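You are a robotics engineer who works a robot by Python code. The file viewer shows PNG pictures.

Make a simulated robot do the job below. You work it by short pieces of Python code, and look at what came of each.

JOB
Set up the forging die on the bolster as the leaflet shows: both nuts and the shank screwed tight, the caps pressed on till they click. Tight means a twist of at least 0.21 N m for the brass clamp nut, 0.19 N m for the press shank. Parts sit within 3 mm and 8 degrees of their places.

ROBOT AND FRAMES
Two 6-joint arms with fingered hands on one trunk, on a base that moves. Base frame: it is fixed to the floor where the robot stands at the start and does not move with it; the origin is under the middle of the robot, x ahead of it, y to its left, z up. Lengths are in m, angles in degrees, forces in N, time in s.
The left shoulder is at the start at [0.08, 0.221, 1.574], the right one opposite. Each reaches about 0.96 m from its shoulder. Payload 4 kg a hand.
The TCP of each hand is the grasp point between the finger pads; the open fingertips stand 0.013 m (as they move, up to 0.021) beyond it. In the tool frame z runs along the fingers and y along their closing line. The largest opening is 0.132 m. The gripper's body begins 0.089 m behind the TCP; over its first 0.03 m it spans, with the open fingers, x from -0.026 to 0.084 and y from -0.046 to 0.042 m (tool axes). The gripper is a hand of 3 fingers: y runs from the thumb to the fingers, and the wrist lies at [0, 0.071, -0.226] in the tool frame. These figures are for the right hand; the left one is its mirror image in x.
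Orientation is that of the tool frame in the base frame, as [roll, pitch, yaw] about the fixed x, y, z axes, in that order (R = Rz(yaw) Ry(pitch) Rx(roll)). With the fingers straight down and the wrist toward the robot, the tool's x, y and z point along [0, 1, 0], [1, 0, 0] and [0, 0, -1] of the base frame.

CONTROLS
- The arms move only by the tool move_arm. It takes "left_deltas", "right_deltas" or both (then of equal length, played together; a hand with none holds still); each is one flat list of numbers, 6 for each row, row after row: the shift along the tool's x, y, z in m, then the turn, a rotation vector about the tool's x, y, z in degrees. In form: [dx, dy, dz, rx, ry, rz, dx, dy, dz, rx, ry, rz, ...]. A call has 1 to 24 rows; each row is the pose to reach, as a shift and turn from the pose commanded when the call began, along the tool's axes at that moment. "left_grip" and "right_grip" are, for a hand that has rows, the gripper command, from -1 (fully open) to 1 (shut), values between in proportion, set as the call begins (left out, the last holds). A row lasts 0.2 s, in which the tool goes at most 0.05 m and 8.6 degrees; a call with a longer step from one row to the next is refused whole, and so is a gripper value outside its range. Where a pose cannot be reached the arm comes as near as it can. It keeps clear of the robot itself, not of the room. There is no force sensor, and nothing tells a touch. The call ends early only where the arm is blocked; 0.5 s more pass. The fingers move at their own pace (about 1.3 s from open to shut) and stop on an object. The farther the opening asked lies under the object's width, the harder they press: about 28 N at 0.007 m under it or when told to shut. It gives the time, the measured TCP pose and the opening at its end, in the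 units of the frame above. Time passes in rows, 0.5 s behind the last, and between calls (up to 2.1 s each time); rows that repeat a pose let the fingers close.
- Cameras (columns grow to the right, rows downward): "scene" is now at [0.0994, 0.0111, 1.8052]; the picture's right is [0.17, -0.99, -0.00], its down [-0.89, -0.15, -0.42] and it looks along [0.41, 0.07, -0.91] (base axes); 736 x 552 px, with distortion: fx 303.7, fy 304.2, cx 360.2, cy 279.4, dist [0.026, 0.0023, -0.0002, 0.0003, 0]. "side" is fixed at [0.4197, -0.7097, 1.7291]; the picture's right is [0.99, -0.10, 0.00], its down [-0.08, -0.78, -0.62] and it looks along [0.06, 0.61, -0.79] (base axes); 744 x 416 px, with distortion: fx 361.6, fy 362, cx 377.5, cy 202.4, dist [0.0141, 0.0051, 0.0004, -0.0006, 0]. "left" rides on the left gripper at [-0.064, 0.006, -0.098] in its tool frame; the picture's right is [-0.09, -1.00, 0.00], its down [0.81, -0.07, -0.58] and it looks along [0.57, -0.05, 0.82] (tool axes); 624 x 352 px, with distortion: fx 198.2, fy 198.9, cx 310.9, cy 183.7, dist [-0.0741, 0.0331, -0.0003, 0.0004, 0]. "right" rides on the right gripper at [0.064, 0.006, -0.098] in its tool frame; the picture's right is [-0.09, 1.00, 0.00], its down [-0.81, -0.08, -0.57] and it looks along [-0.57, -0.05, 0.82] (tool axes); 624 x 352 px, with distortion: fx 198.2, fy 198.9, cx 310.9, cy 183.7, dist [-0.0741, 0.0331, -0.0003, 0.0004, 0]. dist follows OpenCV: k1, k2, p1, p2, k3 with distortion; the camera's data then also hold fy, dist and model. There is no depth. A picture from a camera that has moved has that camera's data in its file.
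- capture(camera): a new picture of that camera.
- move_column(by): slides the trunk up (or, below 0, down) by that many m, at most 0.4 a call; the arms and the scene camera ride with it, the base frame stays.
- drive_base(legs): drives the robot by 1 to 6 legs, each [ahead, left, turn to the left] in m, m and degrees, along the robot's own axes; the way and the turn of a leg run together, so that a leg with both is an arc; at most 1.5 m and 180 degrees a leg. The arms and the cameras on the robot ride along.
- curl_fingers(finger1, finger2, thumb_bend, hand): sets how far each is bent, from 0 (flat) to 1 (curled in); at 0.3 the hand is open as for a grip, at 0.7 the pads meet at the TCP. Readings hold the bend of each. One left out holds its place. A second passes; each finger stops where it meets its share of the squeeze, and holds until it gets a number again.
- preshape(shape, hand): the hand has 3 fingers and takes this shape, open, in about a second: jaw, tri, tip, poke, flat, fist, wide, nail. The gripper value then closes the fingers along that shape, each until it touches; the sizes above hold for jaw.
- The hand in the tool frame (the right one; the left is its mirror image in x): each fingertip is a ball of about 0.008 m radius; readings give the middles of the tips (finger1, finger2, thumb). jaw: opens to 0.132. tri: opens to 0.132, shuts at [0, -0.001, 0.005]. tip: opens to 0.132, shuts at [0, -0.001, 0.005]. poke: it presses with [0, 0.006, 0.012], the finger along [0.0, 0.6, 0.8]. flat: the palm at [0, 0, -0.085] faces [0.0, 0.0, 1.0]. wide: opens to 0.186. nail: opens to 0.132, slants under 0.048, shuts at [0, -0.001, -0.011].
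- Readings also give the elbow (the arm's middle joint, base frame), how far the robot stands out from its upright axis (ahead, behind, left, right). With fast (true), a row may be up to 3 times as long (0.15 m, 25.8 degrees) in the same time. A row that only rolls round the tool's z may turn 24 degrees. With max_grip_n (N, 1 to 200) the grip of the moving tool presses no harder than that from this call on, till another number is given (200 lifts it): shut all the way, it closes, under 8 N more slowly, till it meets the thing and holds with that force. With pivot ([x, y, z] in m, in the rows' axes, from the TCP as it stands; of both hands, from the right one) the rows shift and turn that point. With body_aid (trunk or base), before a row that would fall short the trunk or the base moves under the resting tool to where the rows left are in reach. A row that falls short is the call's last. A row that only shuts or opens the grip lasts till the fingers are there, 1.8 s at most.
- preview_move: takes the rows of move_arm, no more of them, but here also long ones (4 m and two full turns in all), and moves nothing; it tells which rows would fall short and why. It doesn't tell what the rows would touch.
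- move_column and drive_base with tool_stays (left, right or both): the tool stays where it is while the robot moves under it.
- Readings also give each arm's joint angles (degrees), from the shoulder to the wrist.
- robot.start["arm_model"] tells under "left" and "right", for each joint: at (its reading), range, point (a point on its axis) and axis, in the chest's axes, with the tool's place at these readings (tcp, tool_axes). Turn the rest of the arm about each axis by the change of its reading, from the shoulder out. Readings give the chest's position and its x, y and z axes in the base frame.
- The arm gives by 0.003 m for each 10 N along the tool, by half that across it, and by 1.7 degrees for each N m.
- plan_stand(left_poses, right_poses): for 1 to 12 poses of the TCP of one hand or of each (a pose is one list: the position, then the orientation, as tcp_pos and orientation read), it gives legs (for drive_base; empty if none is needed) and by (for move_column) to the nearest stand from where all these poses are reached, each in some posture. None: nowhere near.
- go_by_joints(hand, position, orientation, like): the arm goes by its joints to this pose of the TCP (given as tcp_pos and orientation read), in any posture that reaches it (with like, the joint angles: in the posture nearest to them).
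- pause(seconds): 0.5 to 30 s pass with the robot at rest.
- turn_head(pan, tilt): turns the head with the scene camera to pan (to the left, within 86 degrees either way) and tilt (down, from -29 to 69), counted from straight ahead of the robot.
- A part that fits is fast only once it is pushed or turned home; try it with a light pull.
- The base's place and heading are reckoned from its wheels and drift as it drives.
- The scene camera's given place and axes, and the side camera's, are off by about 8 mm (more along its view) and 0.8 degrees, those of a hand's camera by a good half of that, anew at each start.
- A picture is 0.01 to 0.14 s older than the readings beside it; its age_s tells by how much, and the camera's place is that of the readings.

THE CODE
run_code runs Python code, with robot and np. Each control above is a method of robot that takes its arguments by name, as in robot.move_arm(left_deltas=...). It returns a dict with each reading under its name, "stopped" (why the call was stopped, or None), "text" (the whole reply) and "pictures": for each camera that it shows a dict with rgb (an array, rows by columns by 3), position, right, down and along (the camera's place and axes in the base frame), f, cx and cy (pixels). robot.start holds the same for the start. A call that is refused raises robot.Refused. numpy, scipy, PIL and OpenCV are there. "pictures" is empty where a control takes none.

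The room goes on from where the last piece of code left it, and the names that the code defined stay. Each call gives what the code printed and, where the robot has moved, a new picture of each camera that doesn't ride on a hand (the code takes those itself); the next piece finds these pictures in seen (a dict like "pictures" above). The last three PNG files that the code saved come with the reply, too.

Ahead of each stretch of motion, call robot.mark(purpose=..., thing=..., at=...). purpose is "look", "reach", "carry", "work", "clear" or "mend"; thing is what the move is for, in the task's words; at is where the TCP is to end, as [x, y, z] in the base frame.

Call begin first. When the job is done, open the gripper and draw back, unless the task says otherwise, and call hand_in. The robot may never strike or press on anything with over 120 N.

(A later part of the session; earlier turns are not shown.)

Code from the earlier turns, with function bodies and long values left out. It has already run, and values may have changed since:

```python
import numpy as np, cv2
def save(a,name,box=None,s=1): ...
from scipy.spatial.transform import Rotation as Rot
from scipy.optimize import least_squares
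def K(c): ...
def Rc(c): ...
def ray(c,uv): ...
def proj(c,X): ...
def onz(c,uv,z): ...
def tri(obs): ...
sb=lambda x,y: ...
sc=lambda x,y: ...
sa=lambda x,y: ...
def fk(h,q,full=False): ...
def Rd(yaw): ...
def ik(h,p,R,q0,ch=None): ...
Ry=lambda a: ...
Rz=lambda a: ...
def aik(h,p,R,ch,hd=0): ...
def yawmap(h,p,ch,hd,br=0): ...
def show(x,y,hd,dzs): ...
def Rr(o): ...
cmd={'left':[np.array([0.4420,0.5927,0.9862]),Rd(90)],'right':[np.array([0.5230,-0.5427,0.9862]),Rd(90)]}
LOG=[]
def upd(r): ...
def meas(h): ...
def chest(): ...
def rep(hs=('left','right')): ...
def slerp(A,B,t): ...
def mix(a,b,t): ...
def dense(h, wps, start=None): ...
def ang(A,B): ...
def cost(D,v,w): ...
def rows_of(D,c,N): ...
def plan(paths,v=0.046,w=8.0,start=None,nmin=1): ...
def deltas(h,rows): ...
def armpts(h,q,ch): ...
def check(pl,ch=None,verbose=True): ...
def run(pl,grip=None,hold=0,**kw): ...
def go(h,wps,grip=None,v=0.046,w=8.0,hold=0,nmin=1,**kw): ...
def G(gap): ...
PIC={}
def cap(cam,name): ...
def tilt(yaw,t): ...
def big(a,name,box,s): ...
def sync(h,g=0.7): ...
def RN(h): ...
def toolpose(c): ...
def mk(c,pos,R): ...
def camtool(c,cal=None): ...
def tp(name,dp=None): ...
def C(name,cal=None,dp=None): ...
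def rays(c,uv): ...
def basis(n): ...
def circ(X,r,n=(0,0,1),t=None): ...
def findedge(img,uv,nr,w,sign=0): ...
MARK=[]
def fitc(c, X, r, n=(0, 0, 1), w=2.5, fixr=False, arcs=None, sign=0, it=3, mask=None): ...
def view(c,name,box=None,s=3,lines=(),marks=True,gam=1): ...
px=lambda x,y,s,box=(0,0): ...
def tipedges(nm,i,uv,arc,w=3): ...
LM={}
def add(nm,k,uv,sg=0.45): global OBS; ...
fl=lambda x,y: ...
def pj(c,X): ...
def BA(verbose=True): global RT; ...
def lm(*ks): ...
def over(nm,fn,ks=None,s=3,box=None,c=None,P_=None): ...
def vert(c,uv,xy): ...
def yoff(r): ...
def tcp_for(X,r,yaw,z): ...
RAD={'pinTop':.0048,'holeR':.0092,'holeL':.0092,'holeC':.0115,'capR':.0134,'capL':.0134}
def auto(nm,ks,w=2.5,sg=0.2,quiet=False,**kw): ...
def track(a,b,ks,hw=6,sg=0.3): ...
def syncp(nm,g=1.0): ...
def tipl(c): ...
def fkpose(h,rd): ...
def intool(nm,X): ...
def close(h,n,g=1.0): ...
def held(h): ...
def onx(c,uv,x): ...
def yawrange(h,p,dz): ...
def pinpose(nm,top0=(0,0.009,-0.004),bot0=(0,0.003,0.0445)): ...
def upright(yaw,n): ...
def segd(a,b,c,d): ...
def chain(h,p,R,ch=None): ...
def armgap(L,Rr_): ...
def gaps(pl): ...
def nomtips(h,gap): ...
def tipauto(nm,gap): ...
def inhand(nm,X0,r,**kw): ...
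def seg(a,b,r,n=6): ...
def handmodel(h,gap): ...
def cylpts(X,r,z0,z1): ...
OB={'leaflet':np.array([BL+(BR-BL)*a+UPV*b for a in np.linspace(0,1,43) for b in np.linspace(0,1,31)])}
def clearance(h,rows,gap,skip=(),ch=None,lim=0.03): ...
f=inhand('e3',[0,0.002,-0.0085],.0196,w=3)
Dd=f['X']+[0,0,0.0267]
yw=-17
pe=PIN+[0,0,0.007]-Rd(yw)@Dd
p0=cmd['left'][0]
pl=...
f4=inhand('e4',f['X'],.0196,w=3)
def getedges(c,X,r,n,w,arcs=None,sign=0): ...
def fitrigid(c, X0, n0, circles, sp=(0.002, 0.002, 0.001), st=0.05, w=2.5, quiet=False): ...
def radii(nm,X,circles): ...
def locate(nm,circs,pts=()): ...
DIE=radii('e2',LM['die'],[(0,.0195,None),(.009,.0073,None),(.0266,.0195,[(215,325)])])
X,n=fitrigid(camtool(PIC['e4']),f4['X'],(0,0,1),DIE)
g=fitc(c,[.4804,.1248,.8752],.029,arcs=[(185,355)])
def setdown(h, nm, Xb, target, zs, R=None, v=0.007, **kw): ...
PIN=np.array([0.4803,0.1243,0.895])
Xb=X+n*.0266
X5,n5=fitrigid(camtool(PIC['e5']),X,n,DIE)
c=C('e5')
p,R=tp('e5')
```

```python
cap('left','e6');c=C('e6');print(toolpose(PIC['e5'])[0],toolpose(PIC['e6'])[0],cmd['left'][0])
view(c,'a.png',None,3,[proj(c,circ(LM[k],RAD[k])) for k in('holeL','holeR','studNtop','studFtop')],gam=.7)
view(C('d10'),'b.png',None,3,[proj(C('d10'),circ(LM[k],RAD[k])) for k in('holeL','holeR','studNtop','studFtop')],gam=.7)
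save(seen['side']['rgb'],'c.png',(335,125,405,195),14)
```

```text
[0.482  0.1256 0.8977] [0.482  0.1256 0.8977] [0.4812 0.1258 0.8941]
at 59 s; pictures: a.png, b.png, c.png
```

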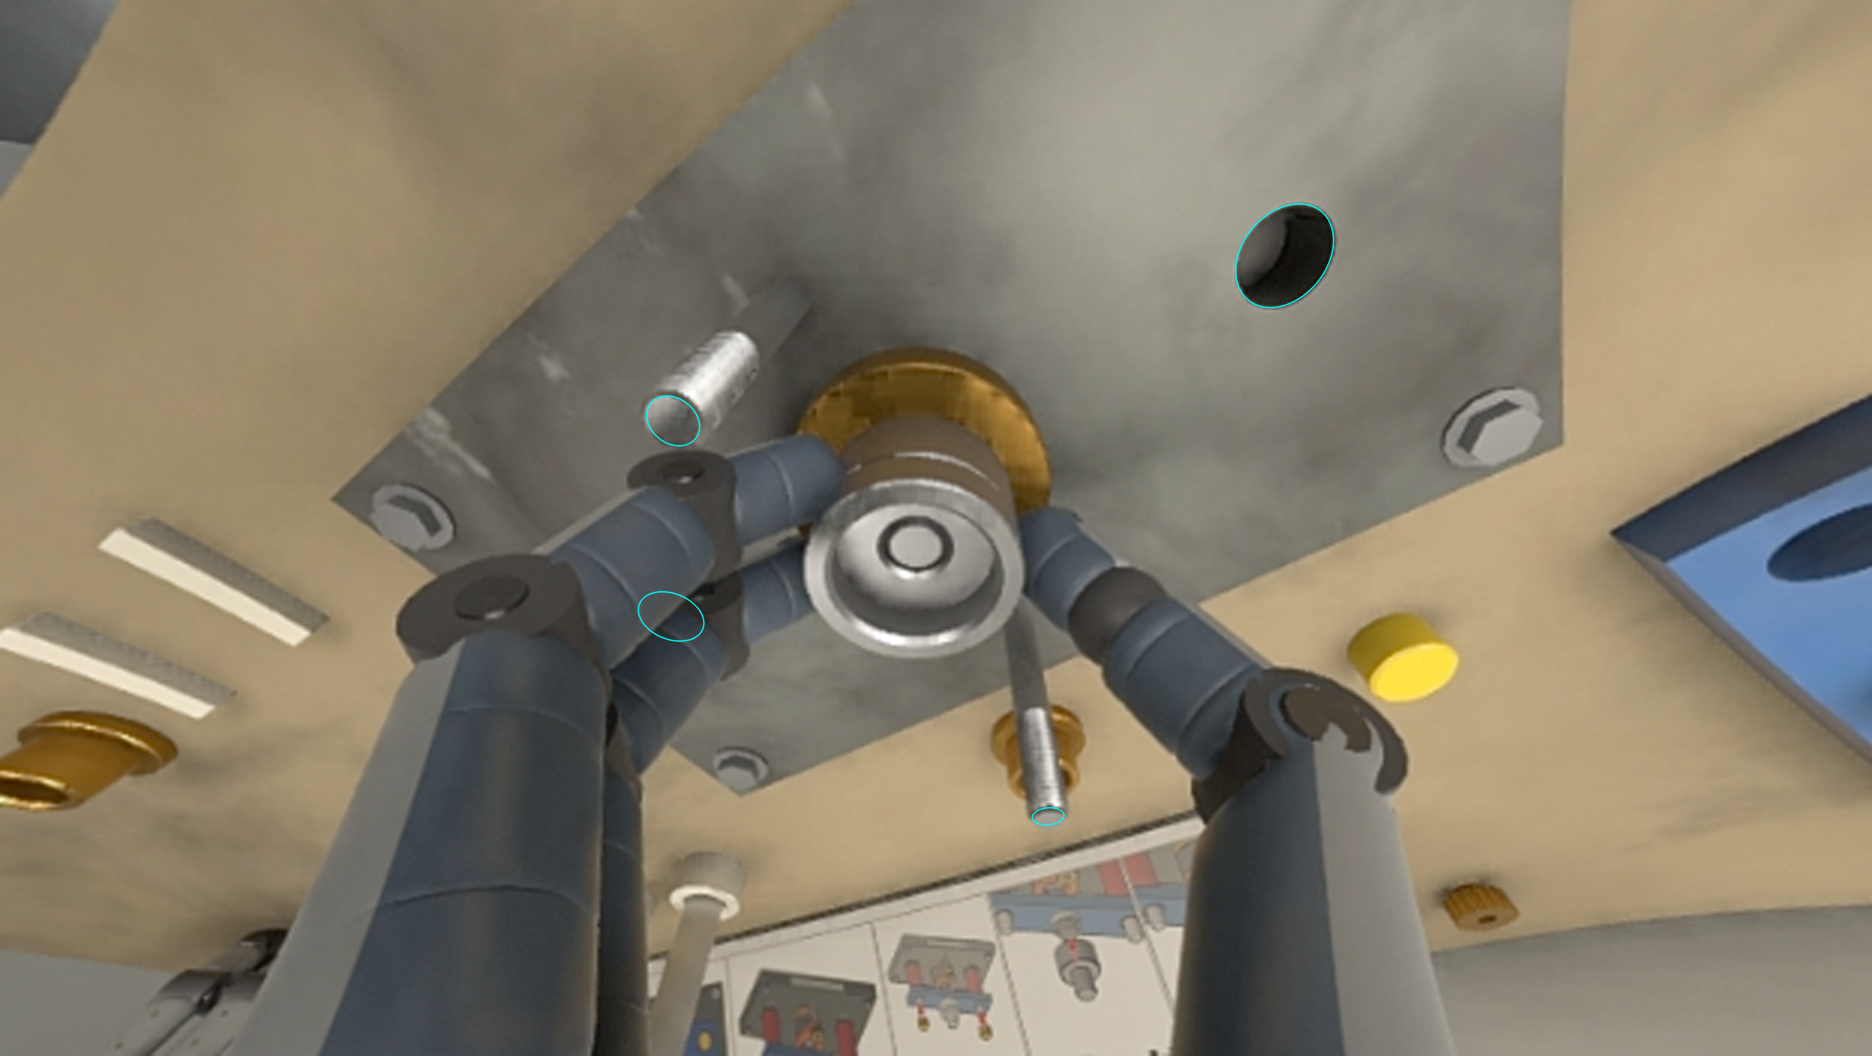

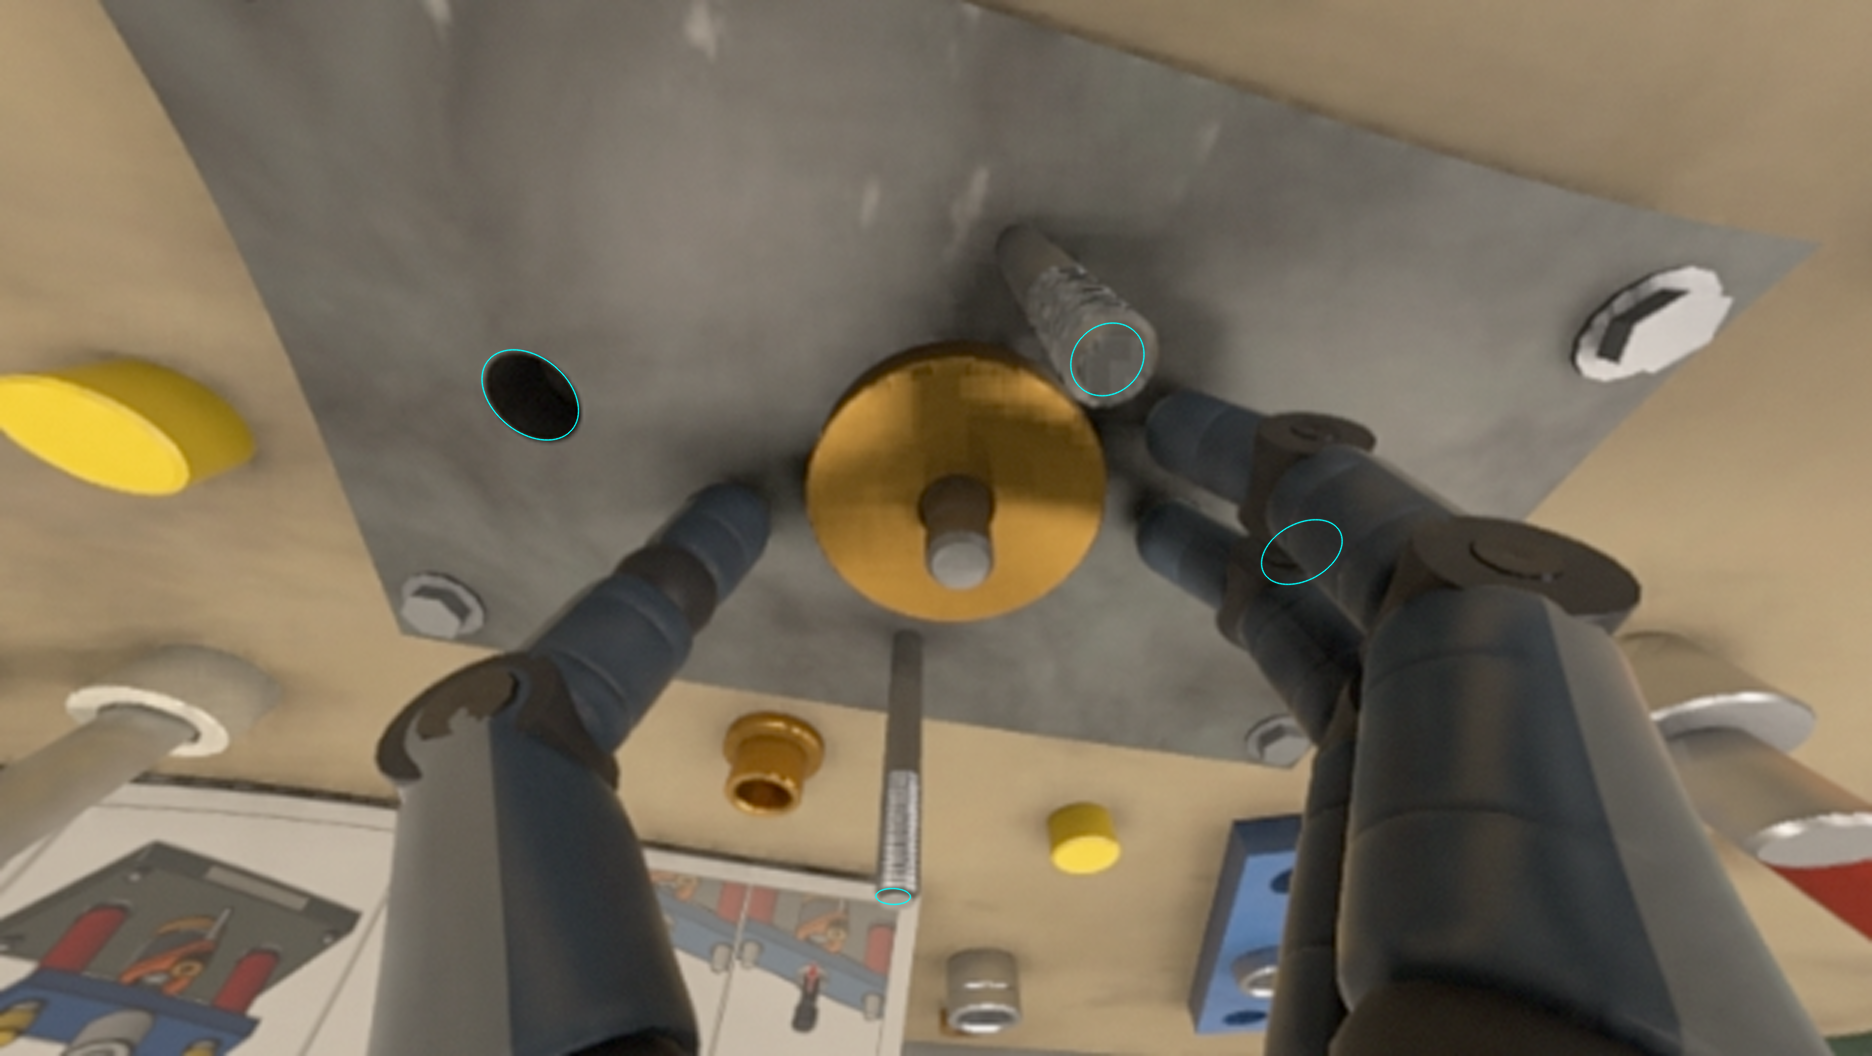

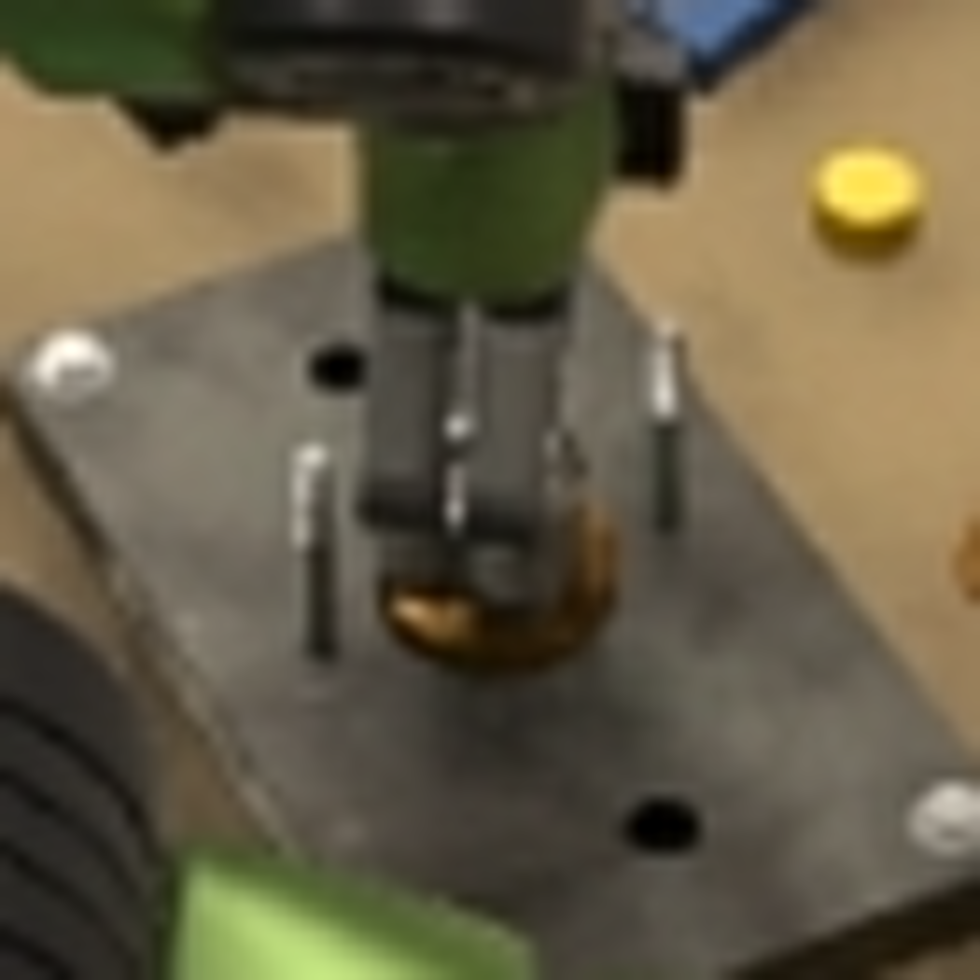

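```python
locate('e6',['holeL','capL'],[('studNtop',(671,420),.5),('studFtop',(1048,818),.5),('cFL',(1563,445),.5),('cFR',(741,795),.6),('cNR',(331,498),.6),('nutL',(1487,916),.6),('g4',(873,923),.6)])
robot.mark(purpose='clear',thing='die insert',at=(cmd['left'][0]+[0,0,0.002]).tolist())
r=run({'left':[(cmd['left'][0]+[0,0,0.002],cmd['left'][1])]*3},{'left':G(0.052)});rep('left')
cap('left','e7');c=C('e7')
locate('e7',['holeL','capL']);c=C('e7')
X7,n7=fitrigid(c,[.4805,.1243,.904],(0,0,-1),DIE,sp=(.003,.003,.003),w=4)
print(fitc(c,PIN,.0048,w=4),fitc(c,[.4804,.1243,.8755],.029,arcs=[(185,5)]))
view(c,'a.png',(240,100,375,240),8,[proj(c,circ(PIN,.0048))],gam=.7)
```

```text
e6 holeL d mm [0.2 0.2] r 9.29 med 0.05 n 72
e6 capL d mm [1.  0.6] r 13.8 med 0.21 n 72
tp-cmd mm [ 0.9 -0.2  3.3] [-0.12 -0.47 -0.02]
left t 60.3 pos [0.4822 0.1254 0.8957] err mm [ 1.  -0.4 -0.4] rot [-0.04 -0.38  0.  ] gap 0.0518 q [-22.9, 5.2, 0.0, 99.4, -41.0, -105.0, -95.0] chest z 1.4431 stopped None
e7 holeL d mm [ 0.  -0.6] r 9.23 med 0.04 n 72
e7 capL d mm [ 0.  -0.4] r 13.77 med 0.16 n 71
tp-cmd mm [ 1.  -0.5 -0.1] [-0.13 -0.44 -0.01]
rigid X [0.4807 0.1239 0.9057] lean [ 1.5 -0.1] med 0.19
{'X': array([0.4816, 0.1238, 0.895 ]), 'r': np.float64(0.004911009369060593), 'uv': array([304.9581, 183.2354]), 'med': 0.10684902307365192, 'n': 72} {'X': array([0.4804, 0.1238, 0.8755]), 'r': np.float64(0.028342748471139278), 'uv': array([305.538 , 164.4292]), 'med': 0.3010415413770049, 'n': 35}
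at 60 s; pictures: scene, side, a.png
```

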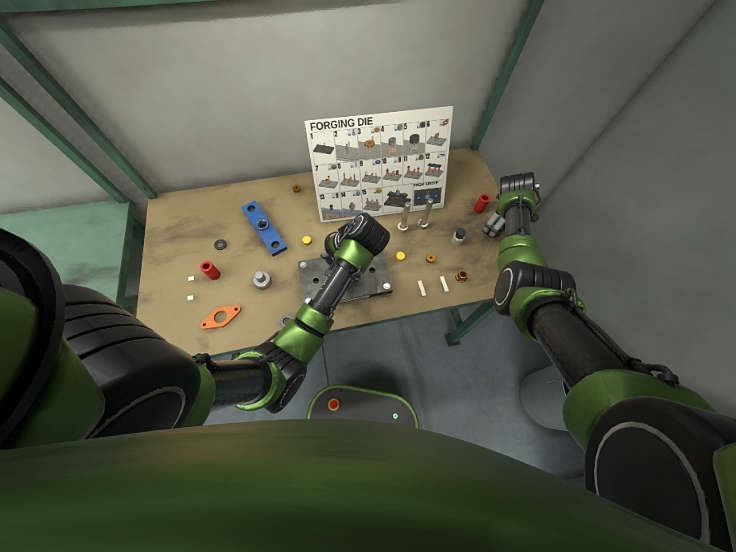

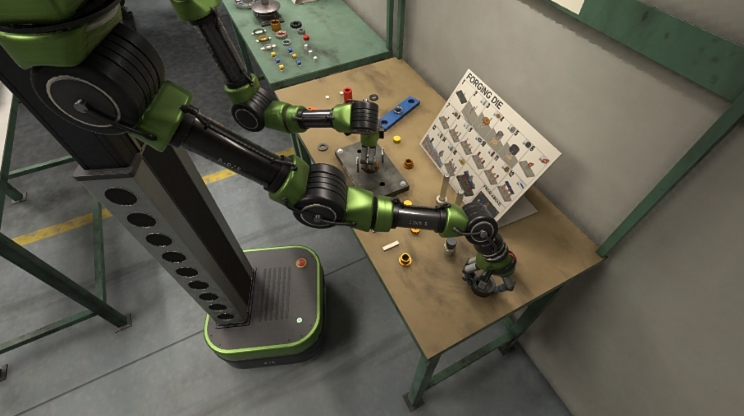

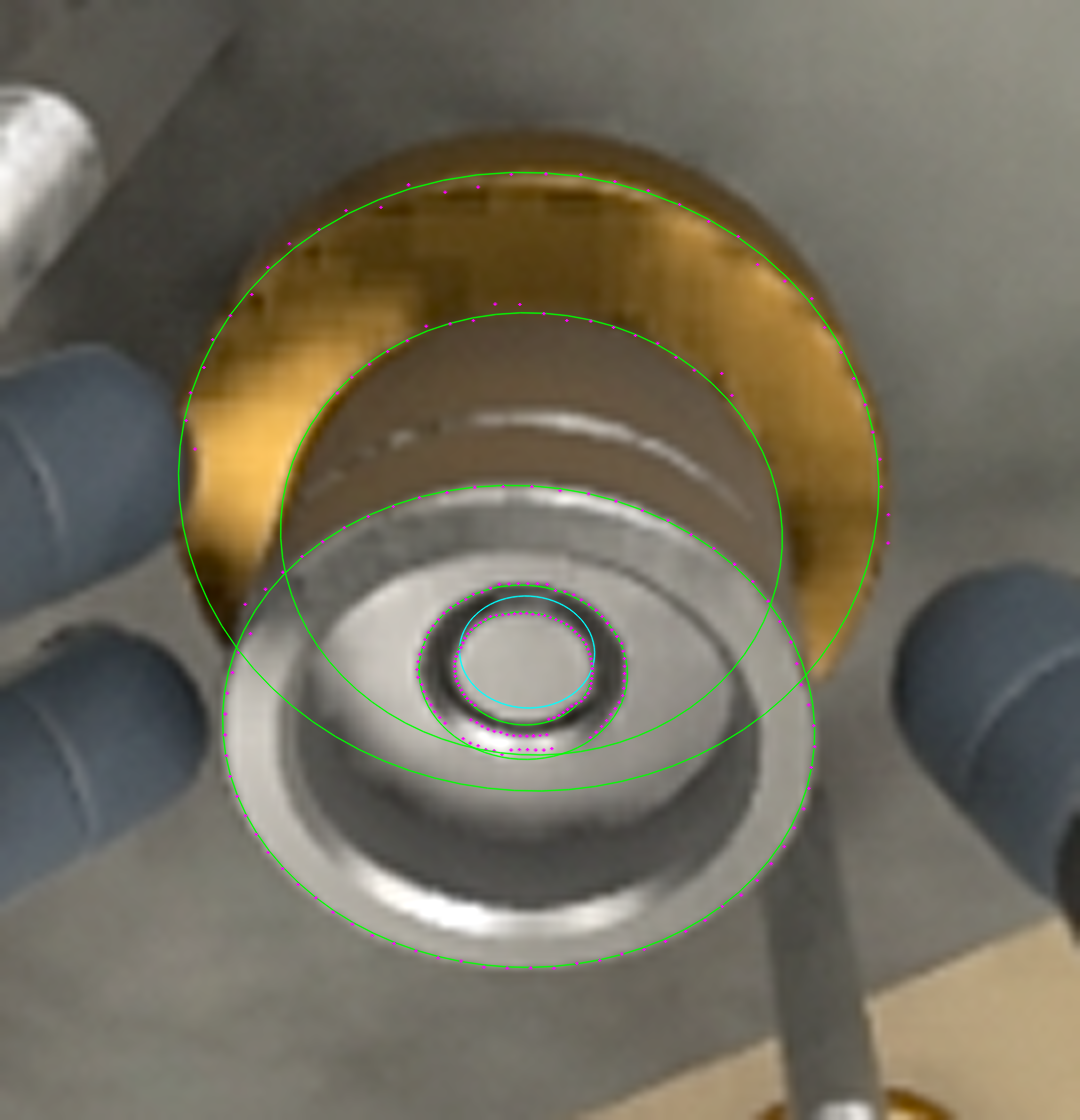

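```python
TZ=0.8405
DIEC=np.array([0.4806,0.1240,0.9056])
RING=radii('g2',LM['ringtop'],[(0,.029,[(20,160),(200,340)]),(0.0005,.0215,[(200,340)]),(.027,.0295,[(220,320)]),(.027,.0205,[(45,160)])])
Xr,nr_=fitrigid(camtool(PIC['g3']),[0,0.0015,-0.007],(0,0,1),RING,w=3);view(PIC['g3'],'b.png',(240,100,400,240),7,gam=.6)
a,b=onz(C('scene0'),sb(165,734),.8465),onz(C('scene0'),sb(303,664),.8465);print(a,b,np.degrees(np.arctan2(*(b-a)[1::-1])),np.linalg.norm(b-a))
yw=222;pe=DIEC+[0,0,0.007]-Rd(yw)@(Xr+[0,0,0.0278])
pL0=cmd['left'][0];pr0=cmd['right'][0];waitL=np.array([0.31,0.44,0.94])
OB['die']=cylpts(DIEC,.02,.875,.9056)
pl=plan({'left':[(pL0+[0,0,0.065],-21,0.02,0.7),(np.array([0.38,0.30,0.965]),-5,0.05),(waitL,25)],'right':[(pr0+[-0.005,0,0.075],None,0.03,0.6),(pe*[1,1,0]+[0.005,-0.02,0.97],226,0.02),(pe,yw,0,0.4)]},v=0.044);check(pl)
print(gaps(pl),clearance('left',pl['left'],.052),clearance('right',pl['right'],.055,['ringtop']))
```

```text
[(0, 0.02917), (0.0005, 0.02077), (0.027, 0.02912), (0.027, 0.02108)]
rigid X [ 0.0004  0.0017 -0.0067] lean [-0.1 -0.1] med 0.12
[0.2712 0.4853 0.8465] [0.3301 0.4138 0.8465] -50.543138954151445 0.09255806148578212
left 17 rows; margins [9, 7, 6, 5, 4, 4, 5, 5, 6, 7, 8, 9, 10, 10, 11, 11, 11] max jump 5 end q [  31.  -10.    0.  123.  -41. -104. -109.] elbow z min 1.067
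right 17 rows; margins [19, 26, 27, 29, 32, 35, 36, 32, 29, 25, 21, 17, 14, 11, 10, 11, 11] max jump 9 end q [ -48.   24.    0.   79.  -41. -104.  -94.] elbow z min 1.101
0.198 {'die': 0.006, 'studNtop': 0.011, 'studFtop': 0.021} {'die': 0.019, 'studNtop': 0.02}
at 60 s; pictures: b.png
```

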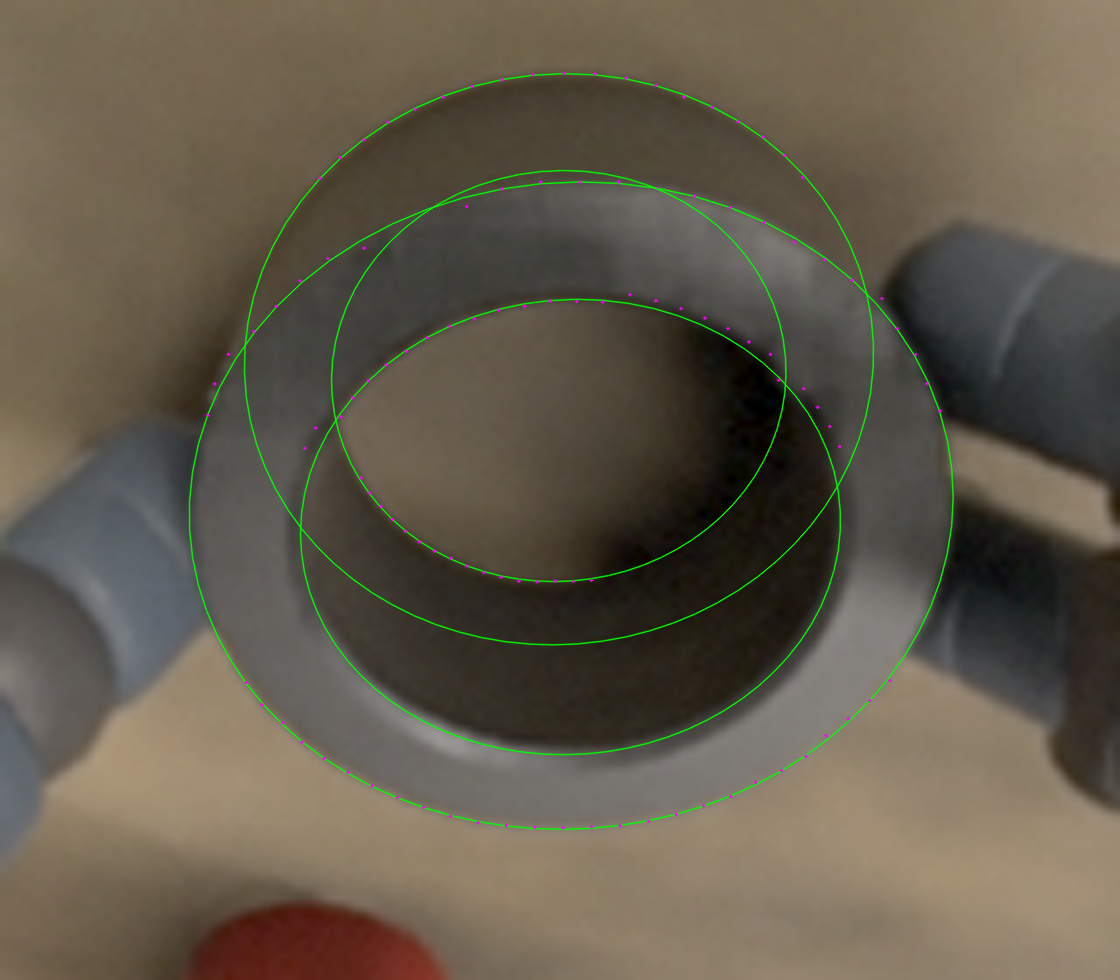

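```python
robot.mark(purpose='carry',thing='shrink ring',at=pe.tolist())
run(pl);rep()
cap('right','g4');cap('left','f1');c=C('g4')
X,n=fitrigid(camtool(PIC['g4']),Xr,nr_,RING,w=3)
view(c,'a.png',None,3,[proj(c,circ(LM[k],RAD[k])) for k in('holeL','holeR','studNtop','studFtop')]+[proj(c,circ(DIEC,.0194))],gam=.6)
over('f1','b.png')
```

```text
left t 64.9 pos [0.3124 0.4408 0.9381] err mm [ 2.4  0.8 -1.9] rot [-0.19 -0.31 -0.1 ] gap 0.0519 q [31.0, -9.9, 0.0, 122.6, -40.7, -103.4, -109.1] chest z 1.4437 stopped None
right t 64.9 pos [0.4821 0.1228 0.9334] err mm [ 0.1 -0.2 -0.3] rot [-0.3  -0.27  0.1 ] gap 0.0 q [-48.4, 24.2, 0.0, 79.0, -41.6, -104.1, -94.0] chest z 1.4437 stopped None
rigid X [-0.0002  0.0025 -0.0066] lean [-0.2  0.2] med 0.72
at 65 s; pictures: scene, side, a.png, b.png
```

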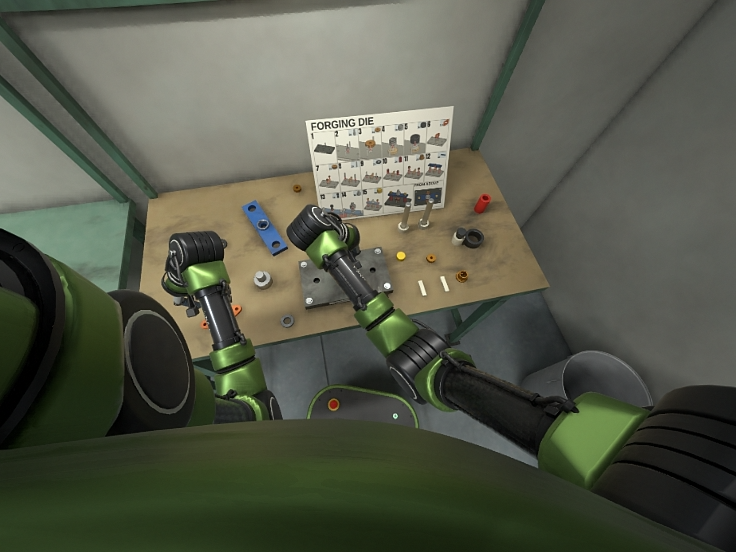

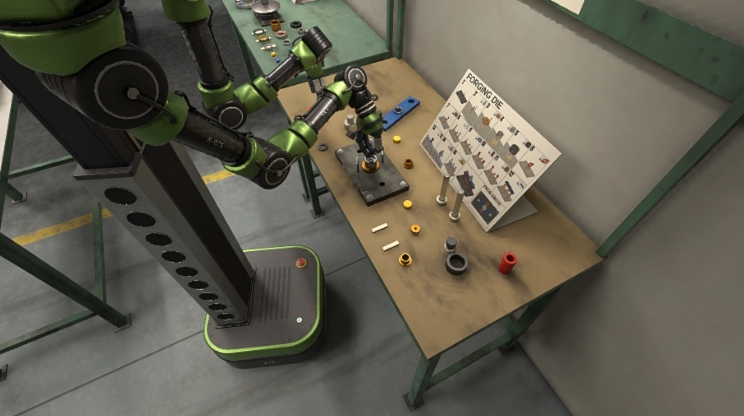

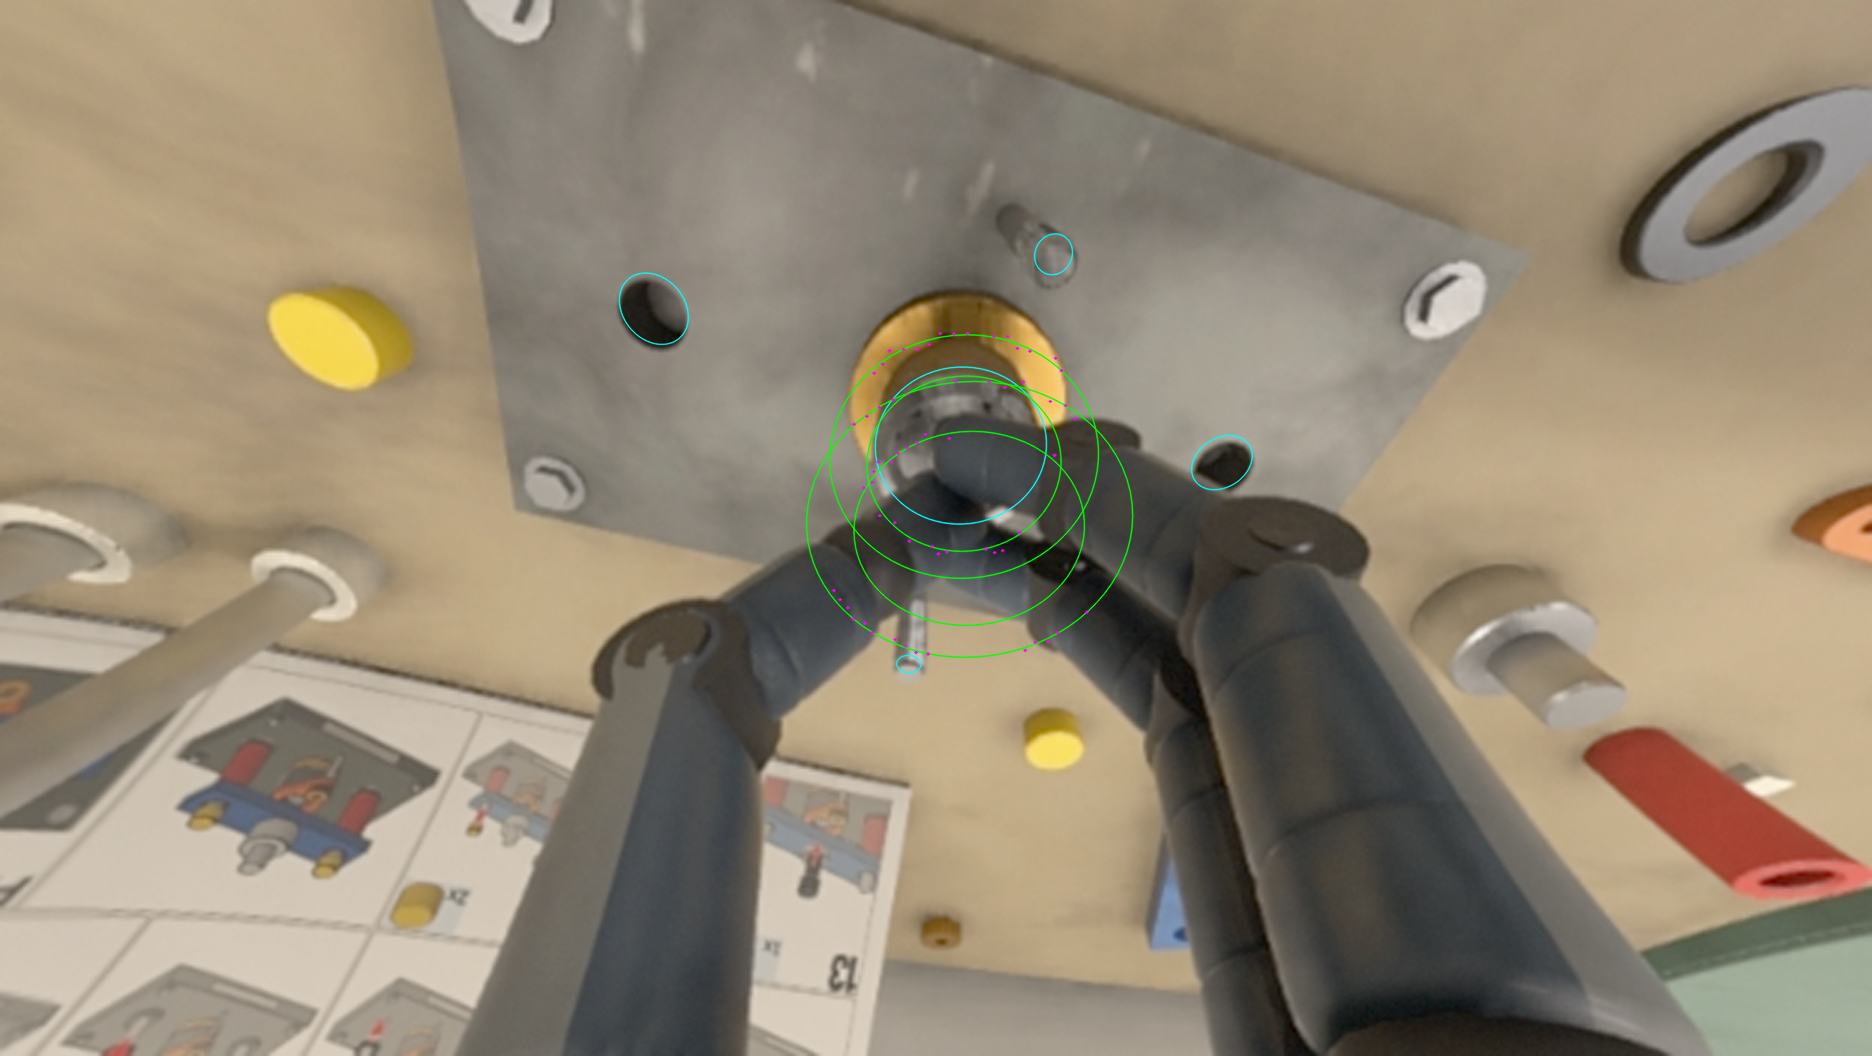

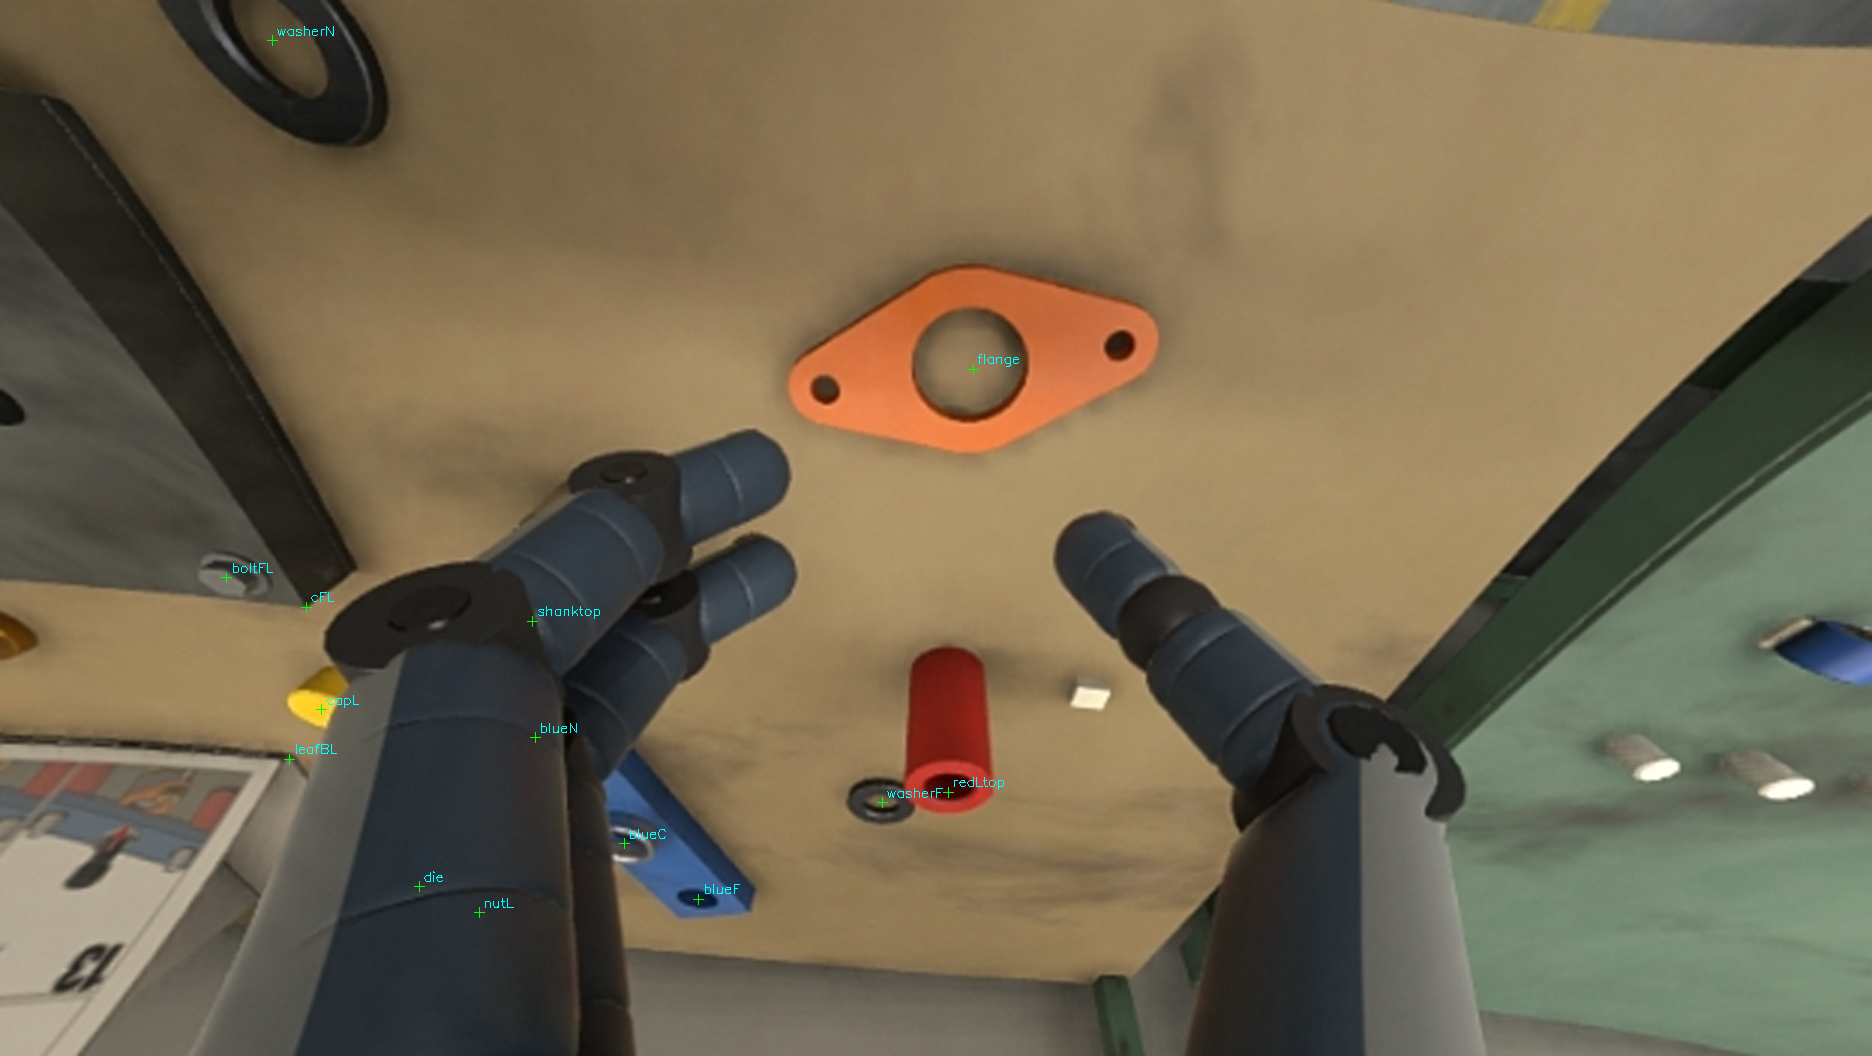

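```python
for r,cm in LOG[-9:]: print(r['clock'],r['right_finger_gap'],r['right_fingertips'],r['right_bend'],'|',r['left_finger_gap'],r['left_fingertips'])
cap('scene','scene2');cap('side','side2')
cs,cd=C('scene2'),C('side2')
L=lambda c:[proj(c,circ(LM['punchtop'],.013)),proj(c,circ(LM['redRtop'],.016))]
view(cs,'a.png',(430,185,510,265),12,L(cs),gam=.8);view(cd,'b.png',(420,220,530,300),12,L(cd),gam=.8)
view(C('side0'),'c.png',(420,220,530,300),12,L(cd),gam=.8)
```

```text
45.0 0.0507 [[0.0114, 0.034, 0.0051], [-0.0117, 0.0326, 0.0047], [-0.0002, -0.034, 0.0045]] [0.54, 0.55, 0.55] | 0.0356 [[-0.0123, 0.0257, 0.0047], [0.0128, 0.0253, 0.0052], [-0.0006, -0.0264, 0.0037]]
46.3 0.074 [[0.0124, 0.0435, 0.0048], [-0.0115, 0.0455, 0.005], [0.0006, -0.0464, 0.0041]] [0.48, 0.48, 0.47] | 0.0356 [[-0.0123, 0.0257, 0.0047], [0.0128, 0.0253, 0.0052], [-0.0006, -0.0264, 0.0037]]
51.0 0.0786 [[0.012, 0.0466, 0.0053], [-0.0115, 0.0471, 0.0043], [-0.0003, -0.0476, 0.0032]] [0.46, 0.47, 0.46] | 0.0547 [[-0.0122, 0.0357, 0.0044], [0.0121, 0.0346, 0.0051], [0.0003, -0.0351, 0.0037]]
52.2 0.0786 [[0.012, 0.0466, 0.0053], [-0.0115, 0.0471, 0.0043], [-0.0003, -0.0476, 0.0032]] [0.46, 0.47, 0.46] | 0.0547 [[-0.0122, 0.0357, 0.0044], [0.0121, 0.0346, 0.0051], [0.0003, -0.0351, 0.0037]]
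54.2 0.0501 [[0.012, 0.0348, 0.0046], [-0.0121, 0.0329, 0.0059], [0.0, -0.0335, 0.0042]] [0.54, 0.55, 0.55] | 0.0337 [[-0.012, 0.0241, 0.005], [0.012, 0.0244, 0.005], [0.0006, -0.0238, 0.0031]]
57.6 0.0501 [[0.0119, 0.0338, 0.0052], [-0.0121, 0.0329, 0.0059], [0.0, -0.0335, 0.0042]] [0.54, 0.55, 0.55] | 0.0316 [[-0.012, 0.0241, 0.005], [0.012, 0.0244, 0.005], [-0.0002, -0.0242, 0.0045]]
59.2 0.0501 [[0.0119, 0.0338, 0.0052], [-0.0121, 0.0329, 0.0059], [0.0, -0.0335, 0.0042]] [0.54, 0.55, 0.55] | 0.0316 [[-0.012, 0.0241, 0.005], [0.012, 0.0244, 0.005], [-0.0002, -0.0242, 0.0045]]
60.3 0.0501 [[0.0119, 0.0338, 0.0052], [-0.0121, 0.0329, 0.0059], [0.0, -0.0335, 0.0042]] [0.54, 0.55, 0.55] | 0.0518 [[-0.0118, 0.0334, 0.0044], [0.0124, 0.0333, 0.0055], [0.0004, -0.0349, 0.0038]]
64.9 0.0 [[0.0117, 0.0057, 0.0035], [-0.012, 0.0026, 0.0049], [-0.0004, -0.0032, 0.003]] [0.72, 0.72, 0.7] | 0.0519 [[-0.0125, 0.0341, 0.0047], [0.0122, 0.0341, 0.0047], [0.0004, -0.0349, 0.0038]]
at 65 s; pictures: a.png, b.png, c.png
```

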